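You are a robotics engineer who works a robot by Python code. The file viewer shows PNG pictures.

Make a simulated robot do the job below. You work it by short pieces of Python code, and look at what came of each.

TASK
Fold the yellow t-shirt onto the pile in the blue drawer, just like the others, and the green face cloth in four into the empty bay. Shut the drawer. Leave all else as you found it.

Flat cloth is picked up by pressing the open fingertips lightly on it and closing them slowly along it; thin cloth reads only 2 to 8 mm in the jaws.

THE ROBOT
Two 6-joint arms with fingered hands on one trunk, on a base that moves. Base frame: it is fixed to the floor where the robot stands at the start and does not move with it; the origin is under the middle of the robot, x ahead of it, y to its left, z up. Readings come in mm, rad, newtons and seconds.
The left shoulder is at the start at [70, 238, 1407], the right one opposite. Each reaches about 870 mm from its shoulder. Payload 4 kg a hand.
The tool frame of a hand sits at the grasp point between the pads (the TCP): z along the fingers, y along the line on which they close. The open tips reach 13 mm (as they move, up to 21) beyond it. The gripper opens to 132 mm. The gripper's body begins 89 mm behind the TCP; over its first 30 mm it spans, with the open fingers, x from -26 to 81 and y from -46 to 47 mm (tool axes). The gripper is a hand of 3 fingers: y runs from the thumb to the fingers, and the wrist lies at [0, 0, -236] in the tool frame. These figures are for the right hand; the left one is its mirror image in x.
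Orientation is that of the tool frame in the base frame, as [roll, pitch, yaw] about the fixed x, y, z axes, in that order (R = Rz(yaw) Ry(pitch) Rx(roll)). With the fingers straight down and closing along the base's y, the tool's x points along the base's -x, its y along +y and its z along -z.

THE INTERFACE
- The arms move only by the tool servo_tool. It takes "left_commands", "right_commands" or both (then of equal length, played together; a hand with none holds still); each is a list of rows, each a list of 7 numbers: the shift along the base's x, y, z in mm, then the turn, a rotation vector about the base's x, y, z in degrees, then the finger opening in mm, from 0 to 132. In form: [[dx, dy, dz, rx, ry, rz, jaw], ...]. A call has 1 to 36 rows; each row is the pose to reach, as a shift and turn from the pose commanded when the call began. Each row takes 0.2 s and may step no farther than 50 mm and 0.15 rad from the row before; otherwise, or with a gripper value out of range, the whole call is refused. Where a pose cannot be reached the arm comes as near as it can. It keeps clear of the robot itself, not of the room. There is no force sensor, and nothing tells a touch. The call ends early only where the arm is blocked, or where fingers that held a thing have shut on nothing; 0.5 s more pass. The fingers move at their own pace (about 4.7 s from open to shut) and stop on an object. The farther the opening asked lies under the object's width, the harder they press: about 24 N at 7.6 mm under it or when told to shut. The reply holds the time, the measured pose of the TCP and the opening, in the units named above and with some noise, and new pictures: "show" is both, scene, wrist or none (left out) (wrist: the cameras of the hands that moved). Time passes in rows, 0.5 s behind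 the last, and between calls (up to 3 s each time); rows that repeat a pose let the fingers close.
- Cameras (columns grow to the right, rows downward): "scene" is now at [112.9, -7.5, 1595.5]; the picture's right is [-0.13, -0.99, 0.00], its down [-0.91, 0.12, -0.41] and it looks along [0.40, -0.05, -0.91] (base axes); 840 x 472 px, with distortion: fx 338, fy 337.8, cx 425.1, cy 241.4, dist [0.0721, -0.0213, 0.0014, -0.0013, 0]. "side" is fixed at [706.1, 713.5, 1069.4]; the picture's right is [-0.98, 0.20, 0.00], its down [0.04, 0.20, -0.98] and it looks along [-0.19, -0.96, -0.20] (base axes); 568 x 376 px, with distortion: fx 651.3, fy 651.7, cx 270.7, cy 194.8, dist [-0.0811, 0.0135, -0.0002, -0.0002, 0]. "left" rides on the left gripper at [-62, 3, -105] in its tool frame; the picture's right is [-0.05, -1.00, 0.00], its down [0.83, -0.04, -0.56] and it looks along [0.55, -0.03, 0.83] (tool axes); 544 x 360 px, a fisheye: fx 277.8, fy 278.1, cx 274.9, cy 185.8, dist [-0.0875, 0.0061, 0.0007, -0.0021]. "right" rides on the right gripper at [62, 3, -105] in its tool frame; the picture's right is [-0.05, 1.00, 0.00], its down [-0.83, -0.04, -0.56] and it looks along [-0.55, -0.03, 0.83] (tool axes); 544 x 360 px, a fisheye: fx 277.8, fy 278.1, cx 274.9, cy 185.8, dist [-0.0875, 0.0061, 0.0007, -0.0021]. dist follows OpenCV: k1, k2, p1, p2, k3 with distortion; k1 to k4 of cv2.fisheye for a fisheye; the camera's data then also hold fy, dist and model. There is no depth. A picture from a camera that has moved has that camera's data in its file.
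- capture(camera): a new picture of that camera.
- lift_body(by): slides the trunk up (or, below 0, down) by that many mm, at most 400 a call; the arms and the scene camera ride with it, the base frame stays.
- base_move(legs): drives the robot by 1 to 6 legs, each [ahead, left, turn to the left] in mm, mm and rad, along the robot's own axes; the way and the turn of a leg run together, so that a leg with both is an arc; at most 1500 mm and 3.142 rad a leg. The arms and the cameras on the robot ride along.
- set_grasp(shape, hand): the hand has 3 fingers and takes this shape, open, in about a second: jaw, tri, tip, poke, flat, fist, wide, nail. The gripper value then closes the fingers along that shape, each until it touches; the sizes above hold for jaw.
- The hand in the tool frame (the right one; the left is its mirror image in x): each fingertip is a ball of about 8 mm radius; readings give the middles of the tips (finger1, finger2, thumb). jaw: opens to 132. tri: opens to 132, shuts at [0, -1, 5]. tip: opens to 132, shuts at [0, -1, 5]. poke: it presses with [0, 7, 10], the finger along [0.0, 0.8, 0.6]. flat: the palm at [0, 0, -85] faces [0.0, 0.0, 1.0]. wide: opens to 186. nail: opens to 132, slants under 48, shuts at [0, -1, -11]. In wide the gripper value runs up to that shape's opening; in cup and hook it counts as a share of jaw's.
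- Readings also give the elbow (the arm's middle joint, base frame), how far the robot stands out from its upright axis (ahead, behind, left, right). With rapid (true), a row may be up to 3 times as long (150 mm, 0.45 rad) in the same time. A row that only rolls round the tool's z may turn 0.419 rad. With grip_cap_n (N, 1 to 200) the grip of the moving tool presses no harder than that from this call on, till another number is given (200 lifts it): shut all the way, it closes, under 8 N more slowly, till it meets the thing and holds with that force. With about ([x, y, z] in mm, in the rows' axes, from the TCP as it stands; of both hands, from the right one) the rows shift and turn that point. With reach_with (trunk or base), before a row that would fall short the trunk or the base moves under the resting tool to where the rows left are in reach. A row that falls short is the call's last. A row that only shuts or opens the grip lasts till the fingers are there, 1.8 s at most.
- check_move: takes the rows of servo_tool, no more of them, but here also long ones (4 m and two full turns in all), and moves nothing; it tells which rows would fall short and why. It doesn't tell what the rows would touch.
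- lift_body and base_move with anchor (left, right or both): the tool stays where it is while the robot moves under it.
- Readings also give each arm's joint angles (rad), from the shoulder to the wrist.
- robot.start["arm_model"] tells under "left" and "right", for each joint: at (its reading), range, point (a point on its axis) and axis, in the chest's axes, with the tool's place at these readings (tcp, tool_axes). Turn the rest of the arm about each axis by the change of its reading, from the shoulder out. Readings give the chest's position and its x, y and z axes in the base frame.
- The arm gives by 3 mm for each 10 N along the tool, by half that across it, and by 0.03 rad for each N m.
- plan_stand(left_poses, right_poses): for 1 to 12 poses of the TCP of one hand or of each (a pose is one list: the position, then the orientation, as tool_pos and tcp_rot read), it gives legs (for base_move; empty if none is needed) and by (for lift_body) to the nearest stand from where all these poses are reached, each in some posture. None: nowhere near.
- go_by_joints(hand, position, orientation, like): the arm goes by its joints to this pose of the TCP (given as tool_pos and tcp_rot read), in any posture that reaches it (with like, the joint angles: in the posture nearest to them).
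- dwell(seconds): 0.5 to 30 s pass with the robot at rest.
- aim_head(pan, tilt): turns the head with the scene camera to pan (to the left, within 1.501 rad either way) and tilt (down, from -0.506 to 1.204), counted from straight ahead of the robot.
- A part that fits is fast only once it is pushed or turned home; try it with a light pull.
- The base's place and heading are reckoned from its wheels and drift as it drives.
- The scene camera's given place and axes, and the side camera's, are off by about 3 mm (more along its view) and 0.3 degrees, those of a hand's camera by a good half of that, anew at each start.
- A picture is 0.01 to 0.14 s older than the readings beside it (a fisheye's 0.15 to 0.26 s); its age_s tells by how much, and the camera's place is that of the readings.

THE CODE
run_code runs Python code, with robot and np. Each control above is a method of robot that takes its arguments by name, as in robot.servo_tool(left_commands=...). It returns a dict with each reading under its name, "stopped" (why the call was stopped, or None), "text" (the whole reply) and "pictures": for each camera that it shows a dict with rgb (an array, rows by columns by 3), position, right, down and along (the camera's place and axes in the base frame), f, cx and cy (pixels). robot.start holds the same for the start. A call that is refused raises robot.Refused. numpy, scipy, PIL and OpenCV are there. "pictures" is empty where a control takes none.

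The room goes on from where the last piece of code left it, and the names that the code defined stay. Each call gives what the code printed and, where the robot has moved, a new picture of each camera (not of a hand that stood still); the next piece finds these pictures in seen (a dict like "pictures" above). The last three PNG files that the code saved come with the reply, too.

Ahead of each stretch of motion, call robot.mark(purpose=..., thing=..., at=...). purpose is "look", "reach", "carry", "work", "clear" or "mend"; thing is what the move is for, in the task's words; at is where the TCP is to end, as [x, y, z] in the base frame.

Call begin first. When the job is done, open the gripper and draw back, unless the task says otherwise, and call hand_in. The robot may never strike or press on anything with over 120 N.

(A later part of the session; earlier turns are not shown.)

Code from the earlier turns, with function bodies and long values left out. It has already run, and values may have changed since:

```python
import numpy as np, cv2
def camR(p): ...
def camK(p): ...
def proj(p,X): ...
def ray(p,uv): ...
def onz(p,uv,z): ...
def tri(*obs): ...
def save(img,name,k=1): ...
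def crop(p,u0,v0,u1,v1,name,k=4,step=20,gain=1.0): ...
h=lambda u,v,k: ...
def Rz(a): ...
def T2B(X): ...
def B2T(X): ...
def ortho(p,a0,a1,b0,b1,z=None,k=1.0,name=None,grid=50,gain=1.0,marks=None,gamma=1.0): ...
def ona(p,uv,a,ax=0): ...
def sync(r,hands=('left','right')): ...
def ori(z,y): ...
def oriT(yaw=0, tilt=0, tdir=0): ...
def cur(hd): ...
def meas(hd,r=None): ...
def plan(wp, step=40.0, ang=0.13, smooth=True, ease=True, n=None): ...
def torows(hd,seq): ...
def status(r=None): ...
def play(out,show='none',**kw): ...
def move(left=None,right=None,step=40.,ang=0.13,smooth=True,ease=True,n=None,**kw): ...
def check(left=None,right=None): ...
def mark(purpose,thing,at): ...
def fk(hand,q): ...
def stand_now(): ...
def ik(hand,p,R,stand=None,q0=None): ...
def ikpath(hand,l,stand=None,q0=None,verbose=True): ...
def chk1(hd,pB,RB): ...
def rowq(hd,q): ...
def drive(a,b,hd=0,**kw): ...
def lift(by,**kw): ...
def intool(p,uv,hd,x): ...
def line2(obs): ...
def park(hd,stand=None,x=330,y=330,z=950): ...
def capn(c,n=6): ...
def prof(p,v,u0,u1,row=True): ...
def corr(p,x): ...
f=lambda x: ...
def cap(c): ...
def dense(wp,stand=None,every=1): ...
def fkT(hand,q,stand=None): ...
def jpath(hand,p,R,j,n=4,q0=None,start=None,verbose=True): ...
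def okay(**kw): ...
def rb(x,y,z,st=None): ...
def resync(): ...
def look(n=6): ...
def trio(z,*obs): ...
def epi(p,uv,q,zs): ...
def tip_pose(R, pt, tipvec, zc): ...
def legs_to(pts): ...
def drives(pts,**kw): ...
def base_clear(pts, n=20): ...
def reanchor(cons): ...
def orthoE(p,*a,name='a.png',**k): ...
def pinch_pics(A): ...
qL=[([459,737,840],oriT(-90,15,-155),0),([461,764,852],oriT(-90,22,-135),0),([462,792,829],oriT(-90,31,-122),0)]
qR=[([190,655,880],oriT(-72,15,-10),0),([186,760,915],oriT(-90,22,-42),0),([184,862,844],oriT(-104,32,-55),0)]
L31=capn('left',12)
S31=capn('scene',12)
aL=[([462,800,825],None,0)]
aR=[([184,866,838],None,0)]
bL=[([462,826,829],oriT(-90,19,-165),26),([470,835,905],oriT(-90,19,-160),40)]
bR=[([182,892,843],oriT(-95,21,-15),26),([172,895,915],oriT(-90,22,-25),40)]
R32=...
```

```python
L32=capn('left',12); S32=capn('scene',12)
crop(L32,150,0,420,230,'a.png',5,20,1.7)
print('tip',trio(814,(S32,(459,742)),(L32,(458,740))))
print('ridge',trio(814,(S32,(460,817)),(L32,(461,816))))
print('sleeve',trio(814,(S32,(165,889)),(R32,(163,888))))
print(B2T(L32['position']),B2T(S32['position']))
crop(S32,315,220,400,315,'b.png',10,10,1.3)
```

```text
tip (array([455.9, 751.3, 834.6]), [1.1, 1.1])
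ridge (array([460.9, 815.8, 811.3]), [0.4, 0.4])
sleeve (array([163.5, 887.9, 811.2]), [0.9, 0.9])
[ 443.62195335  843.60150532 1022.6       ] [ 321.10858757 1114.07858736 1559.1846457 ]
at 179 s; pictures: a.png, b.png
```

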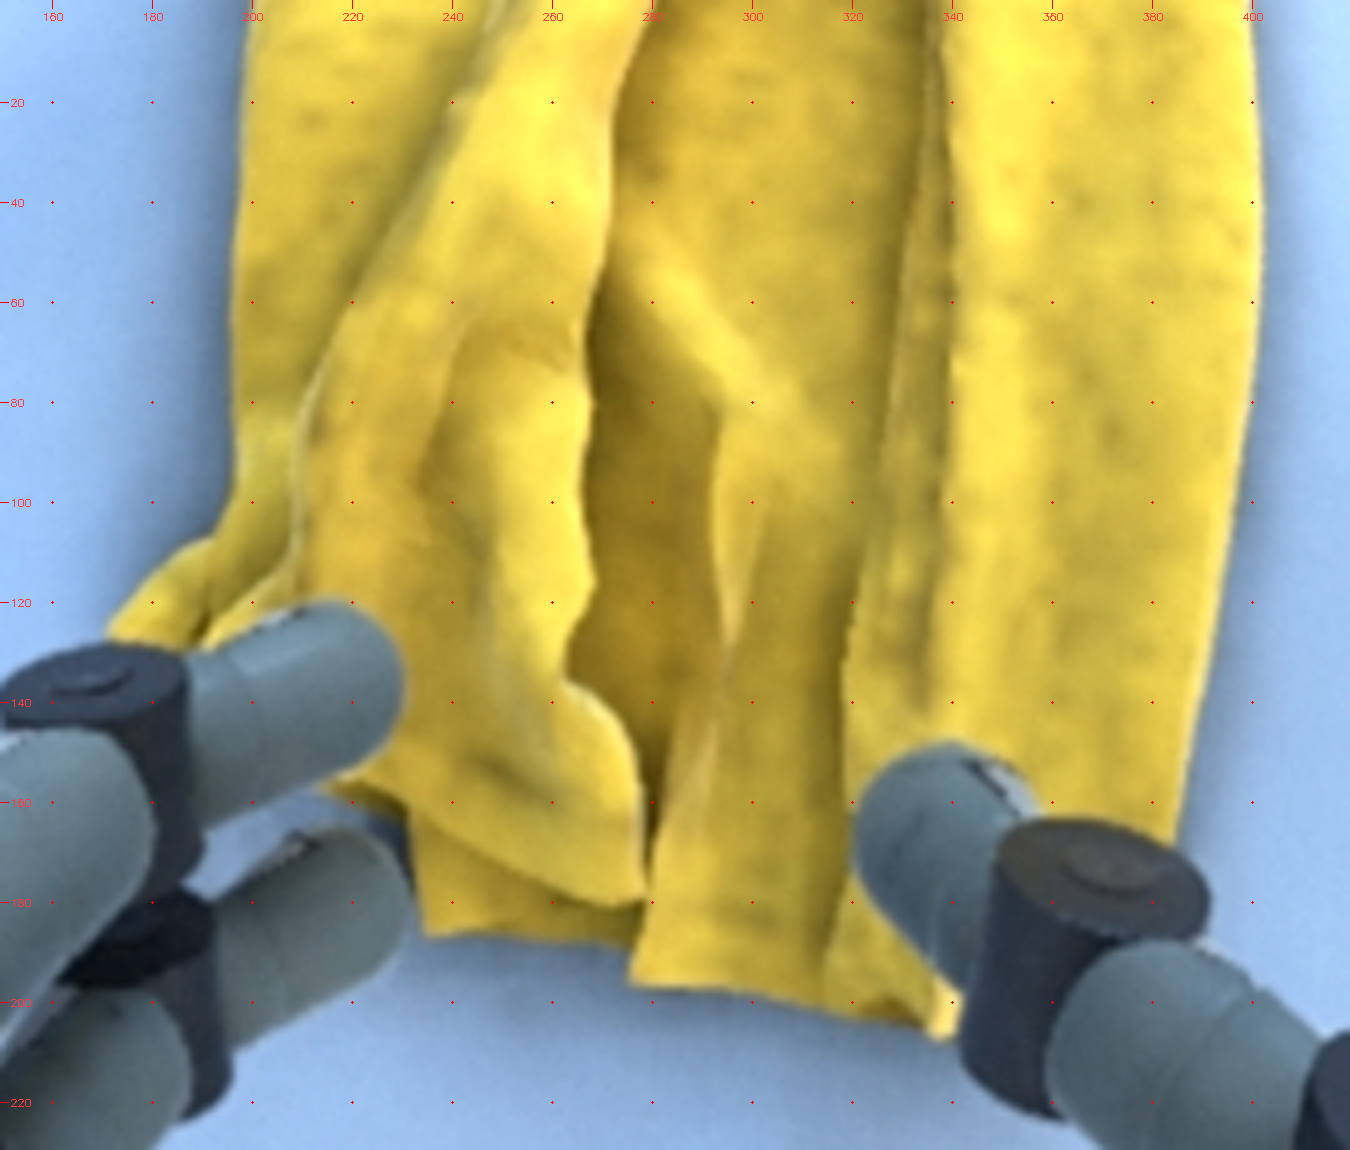

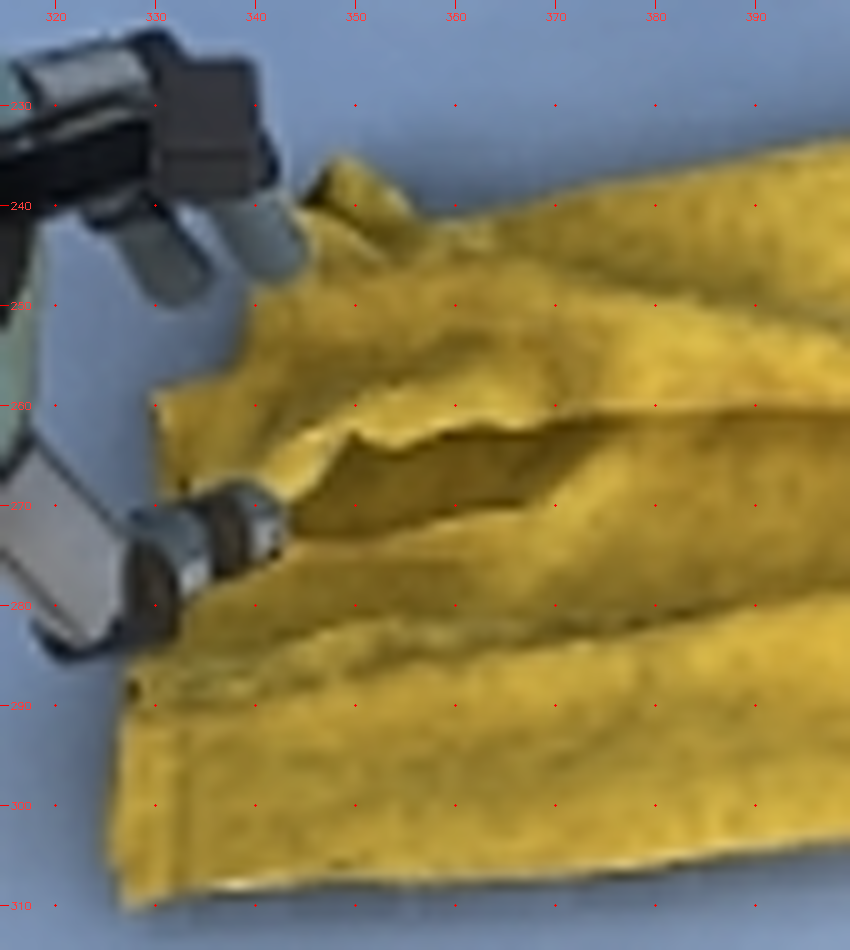

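```python
RfL=oriT(-90,13,-165); G=np.array([458.,760,823])
pL=[(G+[4,8,48],RfL,34),(G,RfL,34)]
qL=[([468,742,850],oriT(-90,13,-170),0),([484,706,842],oriT(-90,11,175),0),([490,752,878],oriT(-90,15,-150),0),([492,826,832],oriT(-90,27,-125),0)]
if okay(left=pL+qL):
    mark('mend','yellow t-shirt hem corner',G)
    move(left=pL,step=[30,16]); status()
    A=cap('left')['rgb']
    r=move(left=[(None,None,0)],n=1); print(r['left_fingertips'])
    save(np.clip(1.6*np.hstack([A,cap('left')['rgb']]),0,255),'a.png',1.6)
```

```text
10 rows: every row is in reach
left [458.2 760.3 822.1] cmd [458. 760. 823.] z [-0.21 -0.06 -0.98] y [ 0.   -1.    0.06] jaw 34.0 q [0.11, -0.148, 0.0, 1.532, 0.068, -1.583, 0.017] elbow [ 517. 1091. 1060.]
right [171.8 895.2 914.5] cmd [172. 895. 915.] z [ 0.34 -0.16 -0.93] y [-0.02 -0.99  0.16] jaw 39.0 q [-0.358, -0.023, 0.0, 2.257, 0.332, -1.726, 0.061] elbow [  97. 1242. 1061.]
t 181.1 robot [ 328. 1228.] -90.4 chest z 1371.4 stopped None
[[-11.4, 7.4, 5.3], [12.3, 4.2, 6.0], [-0.1, -6.3, 4.9]]
at 184 s; pictures: scene, left, side, a.png
```

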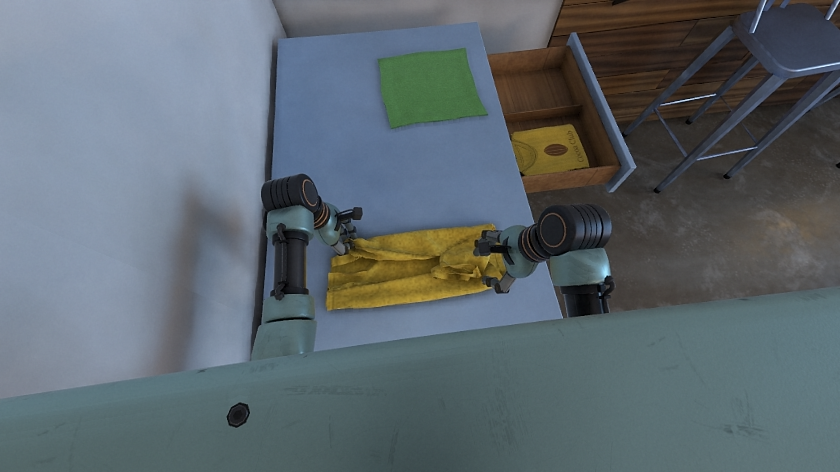

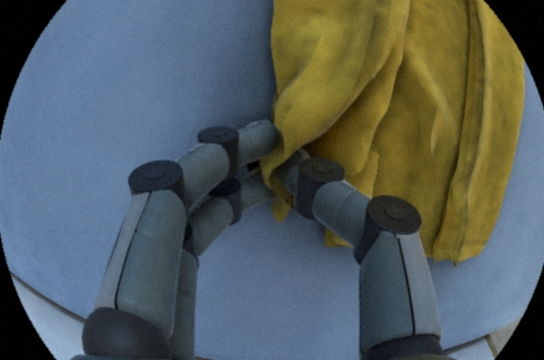

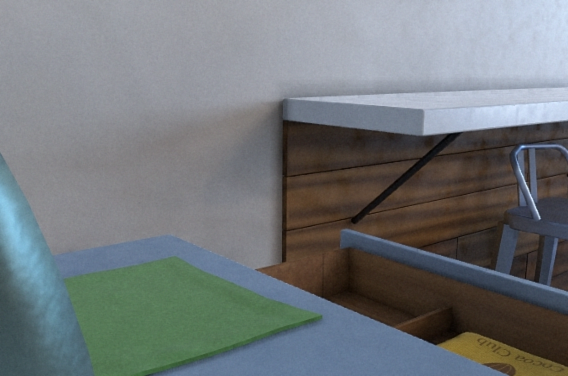

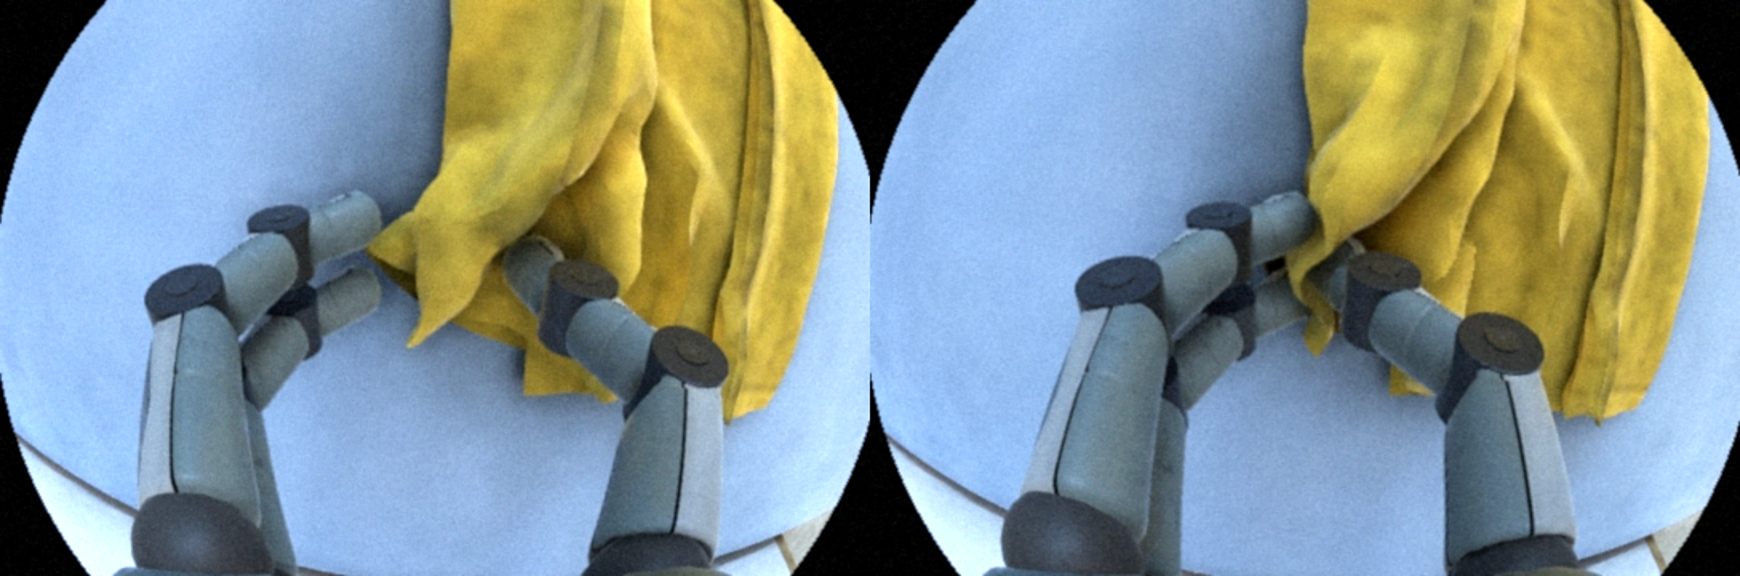

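```python
status()
print(qL)
import inspect,glob
print(glob.glob('/workdir/*'))
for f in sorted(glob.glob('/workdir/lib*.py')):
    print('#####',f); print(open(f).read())
```

```text
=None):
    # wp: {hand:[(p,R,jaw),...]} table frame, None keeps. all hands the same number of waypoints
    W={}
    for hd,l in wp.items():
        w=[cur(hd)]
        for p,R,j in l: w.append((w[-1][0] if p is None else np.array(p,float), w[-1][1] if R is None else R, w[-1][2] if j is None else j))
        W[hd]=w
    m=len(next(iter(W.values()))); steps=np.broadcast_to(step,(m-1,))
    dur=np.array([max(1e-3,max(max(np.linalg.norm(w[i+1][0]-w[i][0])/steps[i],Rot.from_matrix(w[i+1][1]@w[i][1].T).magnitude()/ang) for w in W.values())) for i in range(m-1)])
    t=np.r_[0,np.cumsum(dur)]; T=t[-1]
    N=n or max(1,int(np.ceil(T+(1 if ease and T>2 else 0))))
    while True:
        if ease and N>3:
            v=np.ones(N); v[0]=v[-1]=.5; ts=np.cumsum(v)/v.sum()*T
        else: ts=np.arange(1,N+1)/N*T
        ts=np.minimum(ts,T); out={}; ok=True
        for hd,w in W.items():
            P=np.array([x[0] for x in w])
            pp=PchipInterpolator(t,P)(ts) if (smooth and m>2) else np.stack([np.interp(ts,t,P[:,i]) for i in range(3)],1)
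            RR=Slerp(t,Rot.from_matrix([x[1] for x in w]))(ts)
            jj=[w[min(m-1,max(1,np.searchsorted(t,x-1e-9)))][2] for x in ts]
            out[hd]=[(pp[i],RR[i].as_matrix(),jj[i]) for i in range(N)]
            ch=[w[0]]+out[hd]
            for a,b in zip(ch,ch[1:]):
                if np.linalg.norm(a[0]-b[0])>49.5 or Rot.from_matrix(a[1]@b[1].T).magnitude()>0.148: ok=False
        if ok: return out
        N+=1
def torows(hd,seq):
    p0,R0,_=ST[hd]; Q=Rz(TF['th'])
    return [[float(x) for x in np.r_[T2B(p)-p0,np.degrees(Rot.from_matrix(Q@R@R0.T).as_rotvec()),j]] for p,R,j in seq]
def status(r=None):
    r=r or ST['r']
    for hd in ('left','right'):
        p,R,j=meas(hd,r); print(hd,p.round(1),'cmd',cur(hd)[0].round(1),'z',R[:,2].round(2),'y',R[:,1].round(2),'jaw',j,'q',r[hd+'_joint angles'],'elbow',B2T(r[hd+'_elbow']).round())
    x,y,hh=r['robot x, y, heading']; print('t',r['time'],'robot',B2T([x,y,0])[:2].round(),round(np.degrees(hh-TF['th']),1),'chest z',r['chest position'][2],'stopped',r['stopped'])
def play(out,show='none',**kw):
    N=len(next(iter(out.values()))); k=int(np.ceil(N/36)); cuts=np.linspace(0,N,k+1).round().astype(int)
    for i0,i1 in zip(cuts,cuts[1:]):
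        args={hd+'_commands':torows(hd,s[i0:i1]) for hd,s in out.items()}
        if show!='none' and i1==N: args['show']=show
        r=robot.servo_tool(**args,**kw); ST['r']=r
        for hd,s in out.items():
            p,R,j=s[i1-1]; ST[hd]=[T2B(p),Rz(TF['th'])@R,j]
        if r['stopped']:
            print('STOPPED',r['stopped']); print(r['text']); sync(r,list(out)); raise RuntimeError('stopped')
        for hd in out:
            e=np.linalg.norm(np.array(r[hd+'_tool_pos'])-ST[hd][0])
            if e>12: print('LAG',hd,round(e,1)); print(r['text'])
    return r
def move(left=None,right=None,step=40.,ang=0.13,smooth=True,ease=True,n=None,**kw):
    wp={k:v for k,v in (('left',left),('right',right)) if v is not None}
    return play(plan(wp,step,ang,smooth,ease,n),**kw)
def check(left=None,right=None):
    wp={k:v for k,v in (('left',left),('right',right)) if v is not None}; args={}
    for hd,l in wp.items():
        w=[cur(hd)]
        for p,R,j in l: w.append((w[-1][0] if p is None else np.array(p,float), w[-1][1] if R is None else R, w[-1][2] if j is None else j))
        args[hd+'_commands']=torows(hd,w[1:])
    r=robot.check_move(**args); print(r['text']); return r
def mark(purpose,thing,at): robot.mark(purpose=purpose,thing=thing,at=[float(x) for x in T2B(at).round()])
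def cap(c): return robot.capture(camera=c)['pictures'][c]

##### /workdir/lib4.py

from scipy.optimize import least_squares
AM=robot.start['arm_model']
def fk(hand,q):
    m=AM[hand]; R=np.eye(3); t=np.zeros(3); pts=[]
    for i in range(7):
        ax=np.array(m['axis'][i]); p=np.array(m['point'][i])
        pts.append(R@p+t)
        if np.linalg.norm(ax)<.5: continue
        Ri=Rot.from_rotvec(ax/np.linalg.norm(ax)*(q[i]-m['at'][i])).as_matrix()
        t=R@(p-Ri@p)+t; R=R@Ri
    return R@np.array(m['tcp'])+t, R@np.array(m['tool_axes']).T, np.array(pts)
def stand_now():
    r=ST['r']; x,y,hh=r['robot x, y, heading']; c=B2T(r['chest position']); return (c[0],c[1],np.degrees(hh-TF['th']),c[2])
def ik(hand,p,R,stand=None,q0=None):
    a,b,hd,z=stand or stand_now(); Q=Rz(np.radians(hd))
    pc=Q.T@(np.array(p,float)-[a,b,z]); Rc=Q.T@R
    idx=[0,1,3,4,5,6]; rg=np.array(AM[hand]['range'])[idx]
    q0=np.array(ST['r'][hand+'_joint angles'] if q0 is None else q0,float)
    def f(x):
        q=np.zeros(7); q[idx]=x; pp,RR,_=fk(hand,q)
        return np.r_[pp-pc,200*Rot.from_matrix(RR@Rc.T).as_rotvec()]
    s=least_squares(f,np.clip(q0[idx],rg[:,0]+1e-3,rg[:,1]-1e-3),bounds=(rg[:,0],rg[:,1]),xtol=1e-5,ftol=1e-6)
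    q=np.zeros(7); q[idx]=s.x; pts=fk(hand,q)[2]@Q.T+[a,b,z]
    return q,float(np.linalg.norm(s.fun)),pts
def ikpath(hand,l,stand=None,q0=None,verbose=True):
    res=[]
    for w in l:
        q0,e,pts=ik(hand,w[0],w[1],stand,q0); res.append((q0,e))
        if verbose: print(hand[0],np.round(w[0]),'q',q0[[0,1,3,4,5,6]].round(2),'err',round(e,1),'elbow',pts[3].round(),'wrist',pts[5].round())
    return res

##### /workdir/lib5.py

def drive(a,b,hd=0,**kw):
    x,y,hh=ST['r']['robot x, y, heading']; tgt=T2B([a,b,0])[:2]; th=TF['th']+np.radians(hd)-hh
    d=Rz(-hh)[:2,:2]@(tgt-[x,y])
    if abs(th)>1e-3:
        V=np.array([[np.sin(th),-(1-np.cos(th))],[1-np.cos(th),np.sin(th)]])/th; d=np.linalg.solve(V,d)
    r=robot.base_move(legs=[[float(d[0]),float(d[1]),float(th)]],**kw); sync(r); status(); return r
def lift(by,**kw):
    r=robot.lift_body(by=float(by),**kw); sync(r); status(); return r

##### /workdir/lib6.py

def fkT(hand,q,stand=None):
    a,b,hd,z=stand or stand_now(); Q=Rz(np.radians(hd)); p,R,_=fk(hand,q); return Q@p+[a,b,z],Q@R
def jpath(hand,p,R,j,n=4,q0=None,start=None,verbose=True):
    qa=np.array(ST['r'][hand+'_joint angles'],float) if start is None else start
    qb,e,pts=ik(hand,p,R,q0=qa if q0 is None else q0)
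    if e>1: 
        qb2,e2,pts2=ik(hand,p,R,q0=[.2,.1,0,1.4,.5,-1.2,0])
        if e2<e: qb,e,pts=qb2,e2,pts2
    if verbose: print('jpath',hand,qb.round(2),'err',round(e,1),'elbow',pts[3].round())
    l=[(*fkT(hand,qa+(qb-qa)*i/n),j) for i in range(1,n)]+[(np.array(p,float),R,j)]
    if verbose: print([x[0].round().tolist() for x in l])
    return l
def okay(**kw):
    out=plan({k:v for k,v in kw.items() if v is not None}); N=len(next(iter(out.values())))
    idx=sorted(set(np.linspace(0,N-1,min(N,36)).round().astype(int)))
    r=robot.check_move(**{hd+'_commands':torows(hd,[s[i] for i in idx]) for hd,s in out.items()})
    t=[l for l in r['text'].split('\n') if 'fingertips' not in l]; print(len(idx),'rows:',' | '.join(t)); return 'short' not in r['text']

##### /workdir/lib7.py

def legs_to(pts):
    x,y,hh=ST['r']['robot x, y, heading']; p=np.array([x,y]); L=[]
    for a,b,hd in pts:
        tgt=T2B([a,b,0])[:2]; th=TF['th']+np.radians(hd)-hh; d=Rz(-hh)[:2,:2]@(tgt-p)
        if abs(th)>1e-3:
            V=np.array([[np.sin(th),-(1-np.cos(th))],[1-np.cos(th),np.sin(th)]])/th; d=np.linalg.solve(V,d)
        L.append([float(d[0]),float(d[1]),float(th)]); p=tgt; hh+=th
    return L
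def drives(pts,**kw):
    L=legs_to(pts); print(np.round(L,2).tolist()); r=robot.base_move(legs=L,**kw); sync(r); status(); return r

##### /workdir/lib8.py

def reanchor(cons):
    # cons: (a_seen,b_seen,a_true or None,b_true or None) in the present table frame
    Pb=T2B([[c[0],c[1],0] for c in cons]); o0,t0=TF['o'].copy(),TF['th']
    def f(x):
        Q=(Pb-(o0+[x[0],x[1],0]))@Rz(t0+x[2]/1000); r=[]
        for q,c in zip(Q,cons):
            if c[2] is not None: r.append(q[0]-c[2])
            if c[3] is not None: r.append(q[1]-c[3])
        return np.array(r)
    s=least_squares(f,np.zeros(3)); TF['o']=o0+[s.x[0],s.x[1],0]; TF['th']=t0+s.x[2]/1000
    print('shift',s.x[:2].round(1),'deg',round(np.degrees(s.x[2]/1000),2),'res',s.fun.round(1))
at 184 s; pictures: none, as the robot has not moved
```

```python
status()
for w in qL: print(np.round(w[0]),w[1][:,2].round(2),w[1][:,1].round(2),w[2])
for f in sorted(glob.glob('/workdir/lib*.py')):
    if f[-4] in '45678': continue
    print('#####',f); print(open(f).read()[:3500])
```

```text
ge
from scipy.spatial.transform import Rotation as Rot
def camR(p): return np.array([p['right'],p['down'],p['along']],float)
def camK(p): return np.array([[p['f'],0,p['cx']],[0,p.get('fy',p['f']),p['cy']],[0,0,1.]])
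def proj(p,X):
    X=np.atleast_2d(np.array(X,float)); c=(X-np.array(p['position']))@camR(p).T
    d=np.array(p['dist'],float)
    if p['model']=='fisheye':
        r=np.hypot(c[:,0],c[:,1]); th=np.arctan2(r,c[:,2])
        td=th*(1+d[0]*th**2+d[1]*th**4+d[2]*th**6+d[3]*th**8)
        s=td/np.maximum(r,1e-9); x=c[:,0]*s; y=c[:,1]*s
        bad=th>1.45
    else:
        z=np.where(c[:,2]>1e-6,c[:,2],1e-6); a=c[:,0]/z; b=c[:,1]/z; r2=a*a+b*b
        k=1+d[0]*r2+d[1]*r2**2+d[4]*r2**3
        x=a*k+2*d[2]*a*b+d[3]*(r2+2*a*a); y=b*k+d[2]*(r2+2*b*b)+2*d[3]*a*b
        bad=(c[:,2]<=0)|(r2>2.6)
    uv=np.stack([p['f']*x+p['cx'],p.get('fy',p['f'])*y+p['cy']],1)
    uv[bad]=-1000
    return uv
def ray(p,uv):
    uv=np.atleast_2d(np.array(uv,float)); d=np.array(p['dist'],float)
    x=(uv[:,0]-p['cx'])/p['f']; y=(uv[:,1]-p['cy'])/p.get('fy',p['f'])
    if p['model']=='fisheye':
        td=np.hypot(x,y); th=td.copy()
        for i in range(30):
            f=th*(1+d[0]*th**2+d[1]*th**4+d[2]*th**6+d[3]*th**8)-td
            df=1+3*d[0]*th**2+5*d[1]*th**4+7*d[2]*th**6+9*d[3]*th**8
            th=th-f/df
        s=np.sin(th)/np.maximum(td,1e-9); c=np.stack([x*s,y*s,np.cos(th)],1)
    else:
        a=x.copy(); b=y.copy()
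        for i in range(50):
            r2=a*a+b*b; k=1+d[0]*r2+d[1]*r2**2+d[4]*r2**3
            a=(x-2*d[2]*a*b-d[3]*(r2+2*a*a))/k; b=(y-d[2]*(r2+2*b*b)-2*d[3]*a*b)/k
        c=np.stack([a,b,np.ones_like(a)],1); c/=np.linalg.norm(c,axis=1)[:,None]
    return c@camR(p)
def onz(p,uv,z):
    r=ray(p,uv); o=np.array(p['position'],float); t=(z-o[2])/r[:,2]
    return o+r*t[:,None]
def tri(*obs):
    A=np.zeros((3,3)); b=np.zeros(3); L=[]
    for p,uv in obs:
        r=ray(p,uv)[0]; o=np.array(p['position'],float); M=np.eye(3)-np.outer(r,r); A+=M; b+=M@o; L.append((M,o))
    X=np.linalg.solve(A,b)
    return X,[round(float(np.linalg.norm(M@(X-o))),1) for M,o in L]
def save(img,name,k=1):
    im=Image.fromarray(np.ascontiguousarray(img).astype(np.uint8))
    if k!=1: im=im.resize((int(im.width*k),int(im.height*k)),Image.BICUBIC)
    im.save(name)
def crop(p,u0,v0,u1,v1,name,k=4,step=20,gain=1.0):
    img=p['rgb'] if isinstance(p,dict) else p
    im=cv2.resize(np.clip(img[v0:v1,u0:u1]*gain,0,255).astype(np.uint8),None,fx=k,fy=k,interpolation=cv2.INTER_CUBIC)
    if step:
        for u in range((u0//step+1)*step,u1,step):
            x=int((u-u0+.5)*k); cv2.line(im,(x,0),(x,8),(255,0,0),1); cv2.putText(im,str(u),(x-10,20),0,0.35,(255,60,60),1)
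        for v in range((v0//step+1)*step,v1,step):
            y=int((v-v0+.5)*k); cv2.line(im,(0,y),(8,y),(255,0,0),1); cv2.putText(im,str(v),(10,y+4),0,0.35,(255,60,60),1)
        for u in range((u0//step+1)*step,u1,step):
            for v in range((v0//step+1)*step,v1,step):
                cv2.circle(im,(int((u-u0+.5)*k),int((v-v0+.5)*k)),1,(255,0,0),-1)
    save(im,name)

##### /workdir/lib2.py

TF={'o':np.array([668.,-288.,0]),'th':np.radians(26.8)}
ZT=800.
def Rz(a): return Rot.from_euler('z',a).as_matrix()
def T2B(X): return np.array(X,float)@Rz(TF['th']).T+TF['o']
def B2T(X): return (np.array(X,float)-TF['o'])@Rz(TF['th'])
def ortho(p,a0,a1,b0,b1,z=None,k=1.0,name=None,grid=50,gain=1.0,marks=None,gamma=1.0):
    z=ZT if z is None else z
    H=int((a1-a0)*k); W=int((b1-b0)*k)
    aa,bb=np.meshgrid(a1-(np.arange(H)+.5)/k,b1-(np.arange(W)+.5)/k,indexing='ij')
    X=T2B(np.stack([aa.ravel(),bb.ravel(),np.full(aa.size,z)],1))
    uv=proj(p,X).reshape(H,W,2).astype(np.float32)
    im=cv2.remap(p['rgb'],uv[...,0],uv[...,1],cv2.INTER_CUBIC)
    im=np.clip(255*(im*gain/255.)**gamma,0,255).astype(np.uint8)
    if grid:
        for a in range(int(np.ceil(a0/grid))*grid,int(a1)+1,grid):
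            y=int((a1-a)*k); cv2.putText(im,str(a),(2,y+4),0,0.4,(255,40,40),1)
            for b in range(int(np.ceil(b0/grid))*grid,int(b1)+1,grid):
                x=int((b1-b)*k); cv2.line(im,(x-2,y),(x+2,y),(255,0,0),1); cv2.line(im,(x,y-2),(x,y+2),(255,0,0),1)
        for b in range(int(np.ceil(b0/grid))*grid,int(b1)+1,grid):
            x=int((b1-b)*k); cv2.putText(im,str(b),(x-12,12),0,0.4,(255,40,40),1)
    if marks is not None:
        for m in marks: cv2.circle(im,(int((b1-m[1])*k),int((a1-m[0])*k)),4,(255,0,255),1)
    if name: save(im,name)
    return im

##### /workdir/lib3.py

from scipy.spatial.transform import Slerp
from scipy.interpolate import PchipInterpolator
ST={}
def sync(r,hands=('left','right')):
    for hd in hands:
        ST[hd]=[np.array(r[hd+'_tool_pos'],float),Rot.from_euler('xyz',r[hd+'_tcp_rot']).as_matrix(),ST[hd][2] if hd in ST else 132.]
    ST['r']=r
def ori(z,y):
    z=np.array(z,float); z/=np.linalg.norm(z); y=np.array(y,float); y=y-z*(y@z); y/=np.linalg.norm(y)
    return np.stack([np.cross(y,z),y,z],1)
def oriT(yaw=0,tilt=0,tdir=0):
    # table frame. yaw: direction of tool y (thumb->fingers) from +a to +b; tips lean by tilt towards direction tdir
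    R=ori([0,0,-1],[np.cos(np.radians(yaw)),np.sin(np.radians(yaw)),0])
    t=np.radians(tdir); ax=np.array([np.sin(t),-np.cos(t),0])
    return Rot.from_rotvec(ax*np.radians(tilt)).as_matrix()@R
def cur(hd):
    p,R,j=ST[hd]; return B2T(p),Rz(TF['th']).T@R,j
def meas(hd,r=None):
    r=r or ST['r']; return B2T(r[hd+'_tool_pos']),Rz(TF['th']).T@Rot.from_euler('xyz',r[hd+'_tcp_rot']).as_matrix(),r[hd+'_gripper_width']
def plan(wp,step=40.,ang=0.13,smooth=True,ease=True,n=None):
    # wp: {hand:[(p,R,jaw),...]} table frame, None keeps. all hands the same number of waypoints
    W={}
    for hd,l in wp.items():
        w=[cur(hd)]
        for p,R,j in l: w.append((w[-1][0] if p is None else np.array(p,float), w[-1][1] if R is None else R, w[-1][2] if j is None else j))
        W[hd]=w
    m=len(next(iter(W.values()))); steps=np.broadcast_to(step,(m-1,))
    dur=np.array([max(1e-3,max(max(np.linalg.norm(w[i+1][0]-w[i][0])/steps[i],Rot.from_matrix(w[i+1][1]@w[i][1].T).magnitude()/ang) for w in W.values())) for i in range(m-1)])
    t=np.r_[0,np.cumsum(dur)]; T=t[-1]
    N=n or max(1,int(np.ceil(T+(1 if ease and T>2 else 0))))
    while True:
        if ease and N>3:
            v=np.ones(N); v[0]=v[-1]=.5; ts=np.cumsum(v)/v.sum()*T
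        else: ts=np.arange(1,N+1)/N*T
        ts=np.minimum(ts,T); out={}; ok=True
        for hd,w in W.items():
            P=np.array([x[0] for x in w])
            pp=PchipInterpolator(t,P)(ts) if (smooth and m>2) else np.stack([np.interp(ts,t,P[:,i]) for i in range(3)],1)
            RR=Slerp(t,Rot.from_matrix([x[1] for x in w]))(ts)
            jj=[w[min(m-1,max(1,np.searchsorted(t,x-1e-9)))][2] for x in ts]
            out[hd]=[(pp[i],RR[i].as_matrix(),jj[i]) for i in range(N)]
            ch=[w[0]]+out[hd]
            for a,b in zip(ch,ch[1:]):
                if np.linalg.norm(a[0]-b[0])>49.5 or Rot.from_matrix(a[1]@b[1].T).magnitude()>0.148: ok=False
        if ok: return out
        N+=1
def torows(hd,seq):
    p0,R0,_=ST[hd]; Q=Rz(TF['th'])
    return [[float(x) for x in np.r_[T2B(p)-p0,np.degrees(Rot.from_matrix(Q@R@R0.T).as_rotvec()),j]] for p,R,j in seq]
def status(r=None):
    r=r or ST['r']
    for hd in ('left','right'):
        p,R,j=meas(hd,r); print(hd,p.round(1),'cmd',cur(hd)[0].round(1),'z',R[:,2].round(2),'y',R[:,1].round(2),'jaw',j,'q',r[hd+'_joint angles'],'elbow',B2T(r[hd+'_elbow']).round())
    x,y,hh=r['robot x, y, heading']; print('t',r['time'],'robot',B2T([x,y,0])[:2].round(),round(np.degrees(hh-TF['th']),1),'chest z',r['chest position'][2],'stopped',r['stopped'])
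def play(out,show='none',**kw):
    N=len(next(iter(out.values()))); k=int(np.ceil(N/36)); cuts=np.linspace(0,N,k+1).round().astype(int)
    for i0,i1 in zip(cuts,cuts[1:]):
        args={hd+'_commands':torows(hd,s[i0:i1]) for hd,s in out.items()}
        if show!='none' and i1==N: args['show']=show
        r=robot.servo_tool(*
at 184 s; pictures: none, as the robot has not moved
```

```python
S,L,Rr=look()
save(S['rgb'],'s.png') if False else None
ortho(S,40,620,600,1060,z=815,k=1.8,name='o1.png')
from PIL import Image
Image.fromarray(np.asarray(L['rgb']).astype('uint8')).resize((1088,720)).save('l.png')
Image.fromarray(np.asarray(S['rgb']).astype('uint8')).resize((1680,944)).save('s.png')
```

```text
at 184 s; pictures: o1.png, l.png, s.png
```

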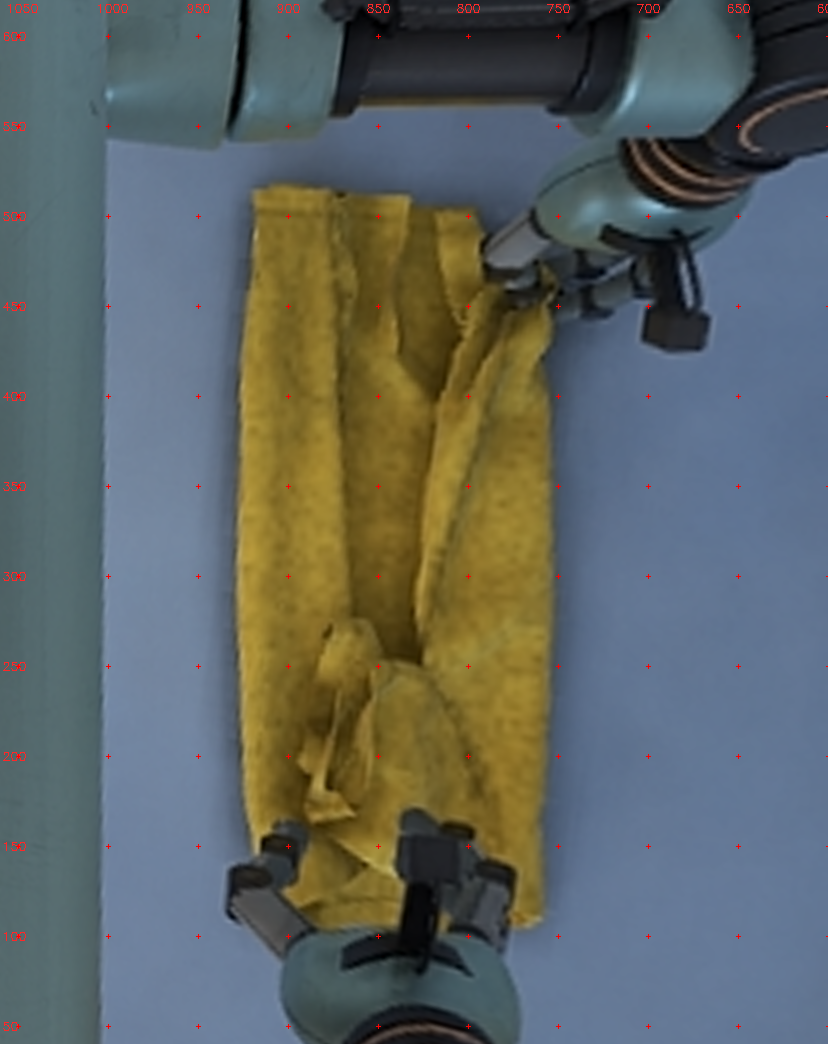

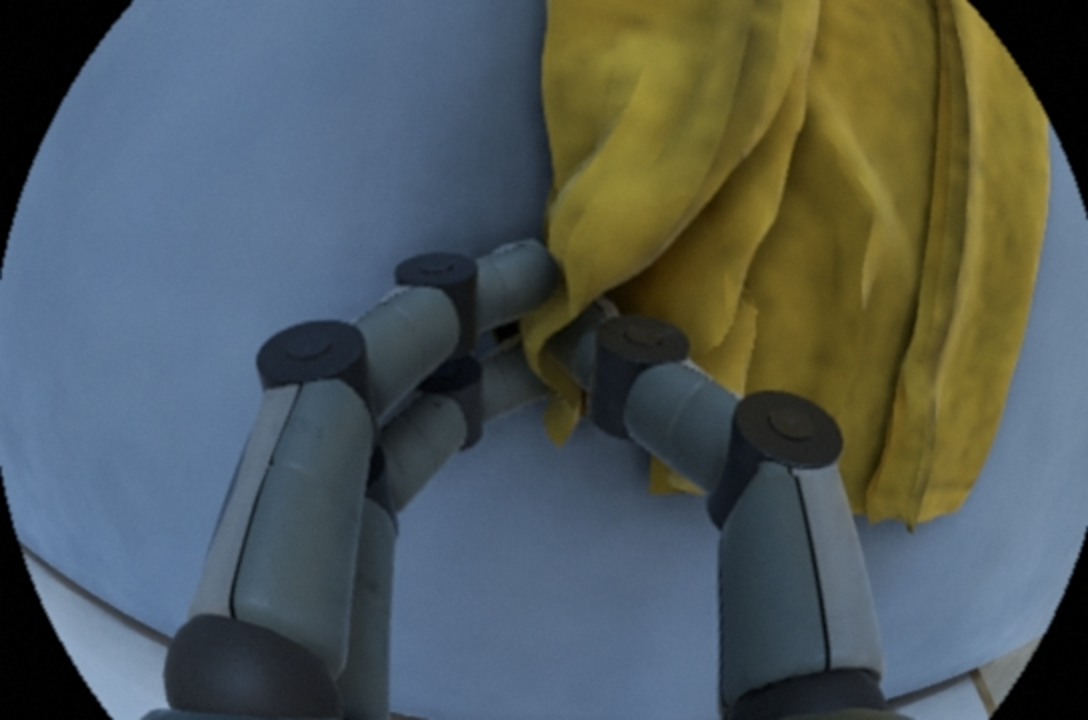

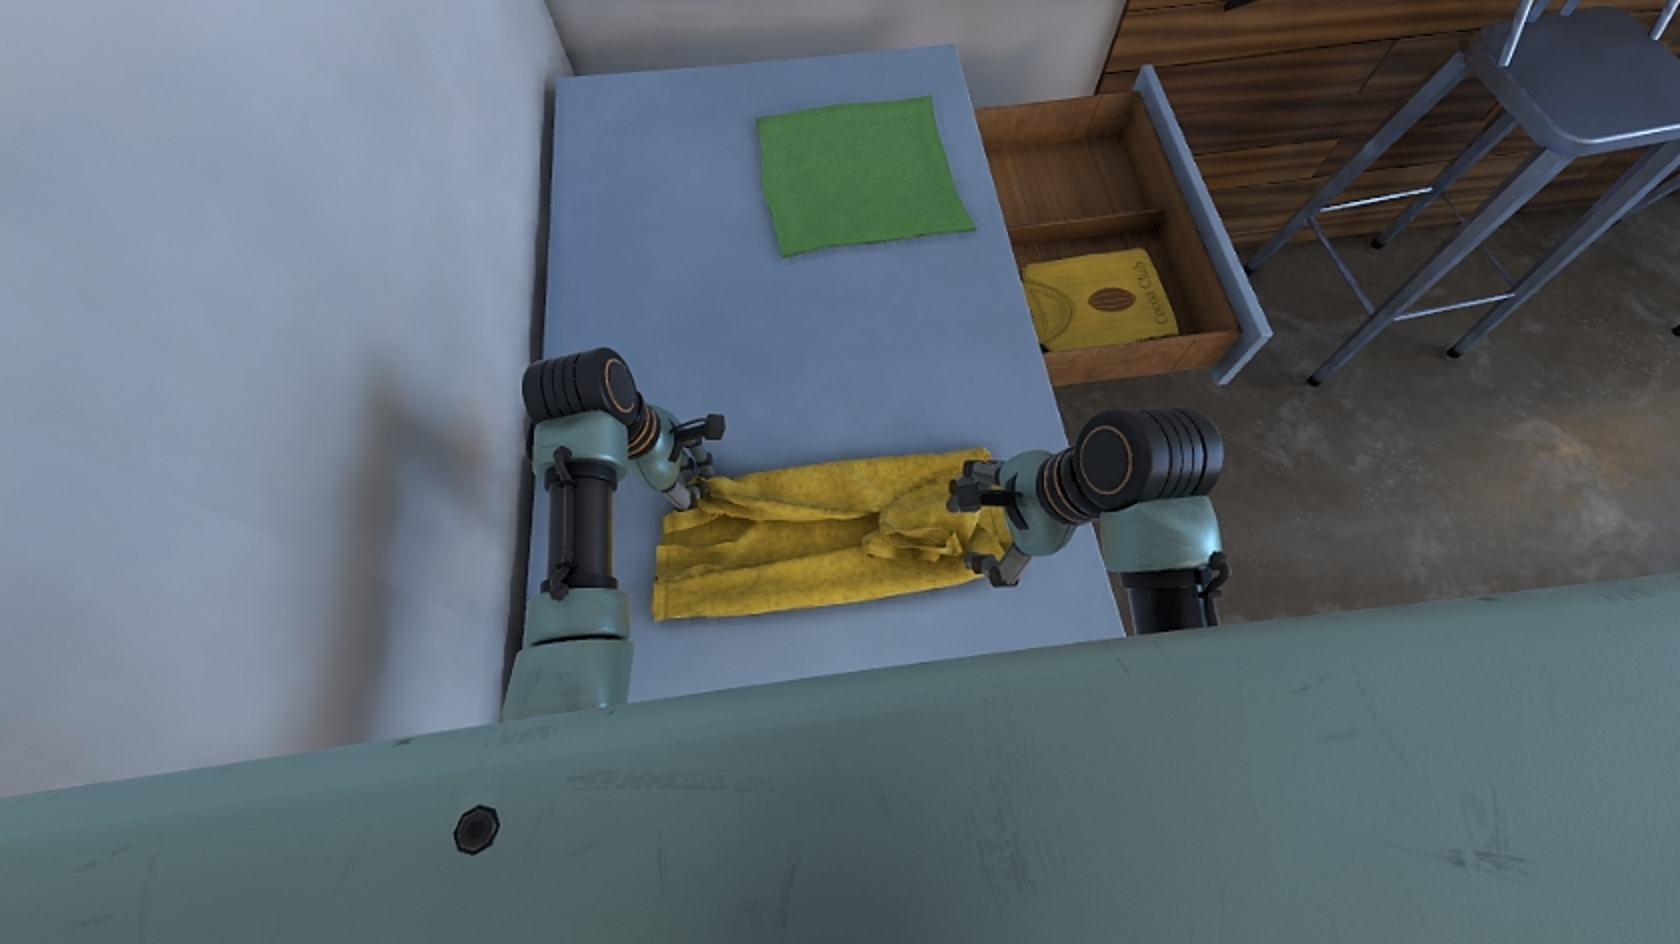

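```python
status()
for w in qL: print(np.round(w[0]),None if w[1] is None else (w[1][:,2].round(2),w[1][:,1].round(2)),w[2])
mark('work','yellow t-shirt',qL[-1][0])
move(left=qL,step=22)
status()
S,L,Rr=look()
ortho(S,40,620,600,1060,z=815,k=1.8,name='o1.png')
save(L['rgb'],'l.png',2)
```

```text
left [458.2 760.2 822.4] cmd [458. 760. 823.] z [-0.21 -0.06 -0.98] y [ 0.   -1.    0.06] jaw 0.0 q [0.11, -0.148, 0.0, 1.534, 0.068, -1.583, 0.017] elbow [ 517. 1091. 1060.]
right [171.8 895.2 914.5] cmd [172. 895. 915.] z [ 0.34 -0.16 -0.93] y [-0.02 -0.99  0.16] jaw 39.0 q [-0.358, -0.023, 0.0, 2.257, 0.332, -1.726, 0.061] elbow [  97. 1242. 1061.]
t 183.7 robot [ 328. 1228.] -90.4 chest z 1371.4 stopped None
[468 742 850] (array([-0.22, -0.04, -0.97]), array([ 0.  , -1.  ,  0.04])) 0
[484 706 842] (array([-0.19,  0.02, -0.98]), array([-0.  , -1.  , -0.02])) 0
[490 752 878] (array([-0.22, -0.13, -0.97]), array([ 0.01, -0.99,  0.13])) 0
[492 826 832] (array([-0.26, -0.37, -0.89]), array([ 0.05, -0.93,  0.37])) 0
left [491.9 826.3 832.5] cmd [492. 826. 832.] z [-0.26 -0.37 -0.89] y [ 0.05 -0.93  0.37] jaw 0.0 q [-0.33, -0.042, 0.0, 1.946, 0.246, -1.236, -0.054] elbow [ 552. 1231. 1059.]
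right [171.9 895.5 914.7] cmd [172. 895. 915.] z [ 0.34 -0.16 -0.93] y [-0.02 -0.99  0.16] jaw 39.0 q [-0.356, -0.023, 0.0, 2.255, 0.332, -1.726, 0.061] elbow [  97. 1242. 1061.]
t 186.8 robot [ 328. 1228.] -90.4 chest z 1371.4 stopped None
at 187 s; pictures: scene, left, side, o1.png, l.png
```

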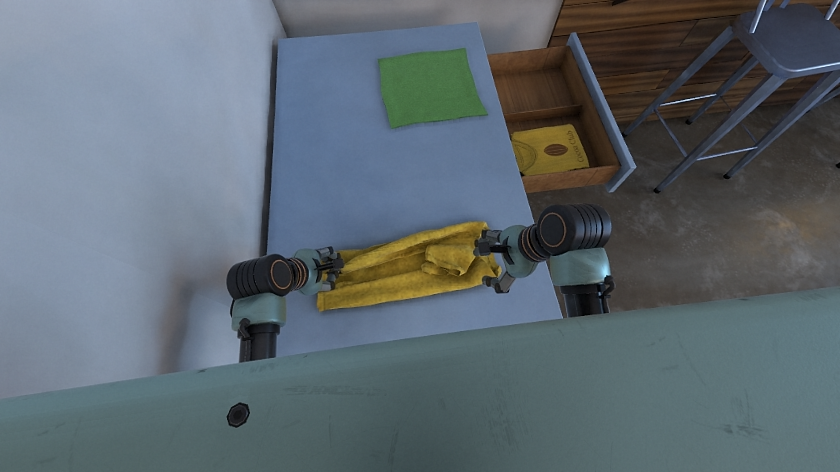

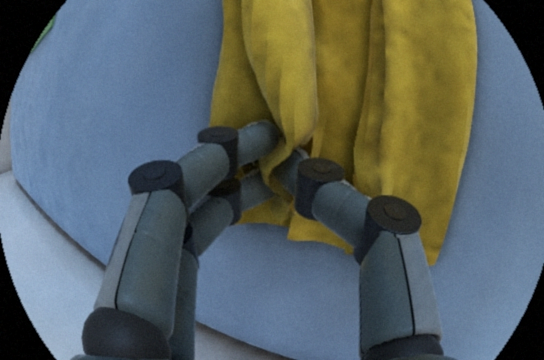

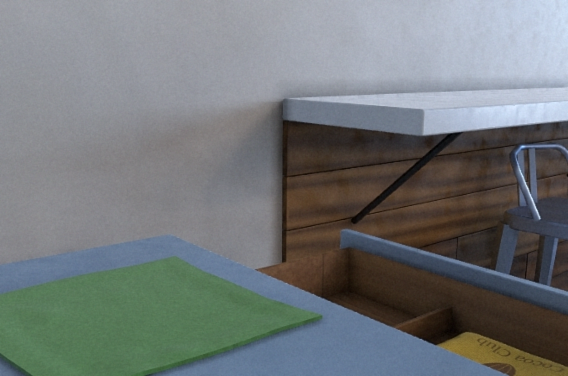

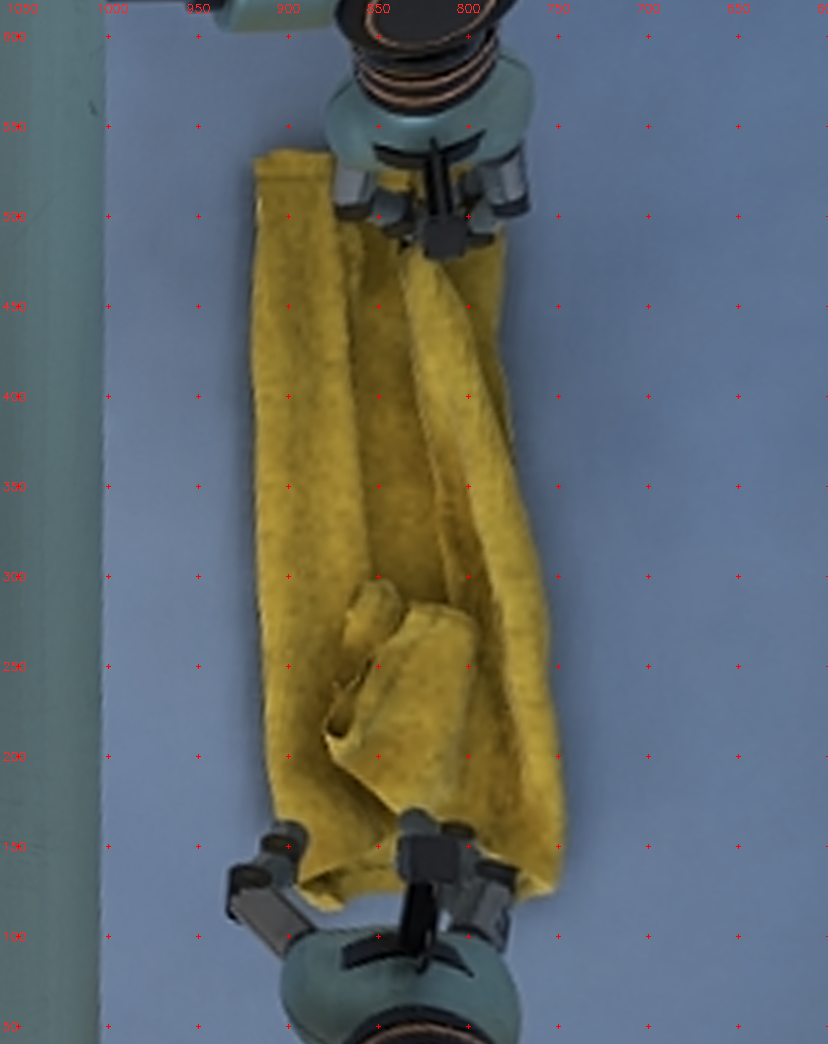

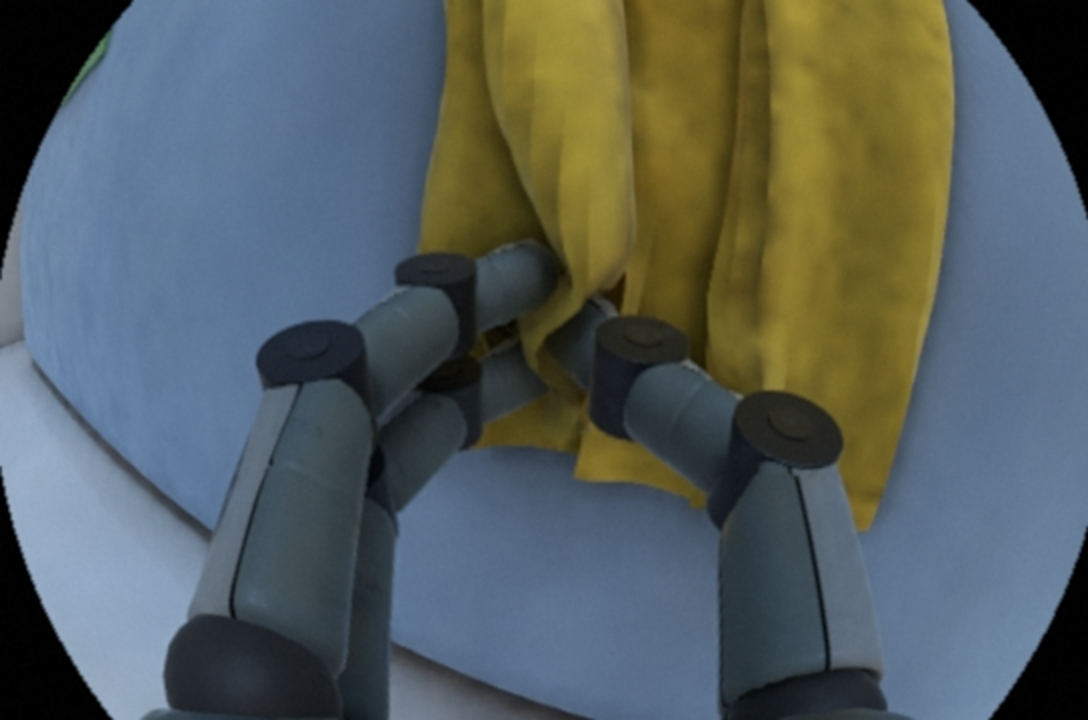

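```python
save(Rr['rgb'],'r.png',2)
crop(S,300,190,520,330,'sc.png',k=6,step=0,gain=1.2)
a=ortho(L,250,580,700,960,z=815,k=2.5,gain=1.2)
b=ortho(Rr,100,430,700,960,z=815,k=2.5,gain=1.2)
save(np.hstack([a,b]),'o2.png')
```

```text
at 187 s; pictures: r.png, sc.png, o2.png
```

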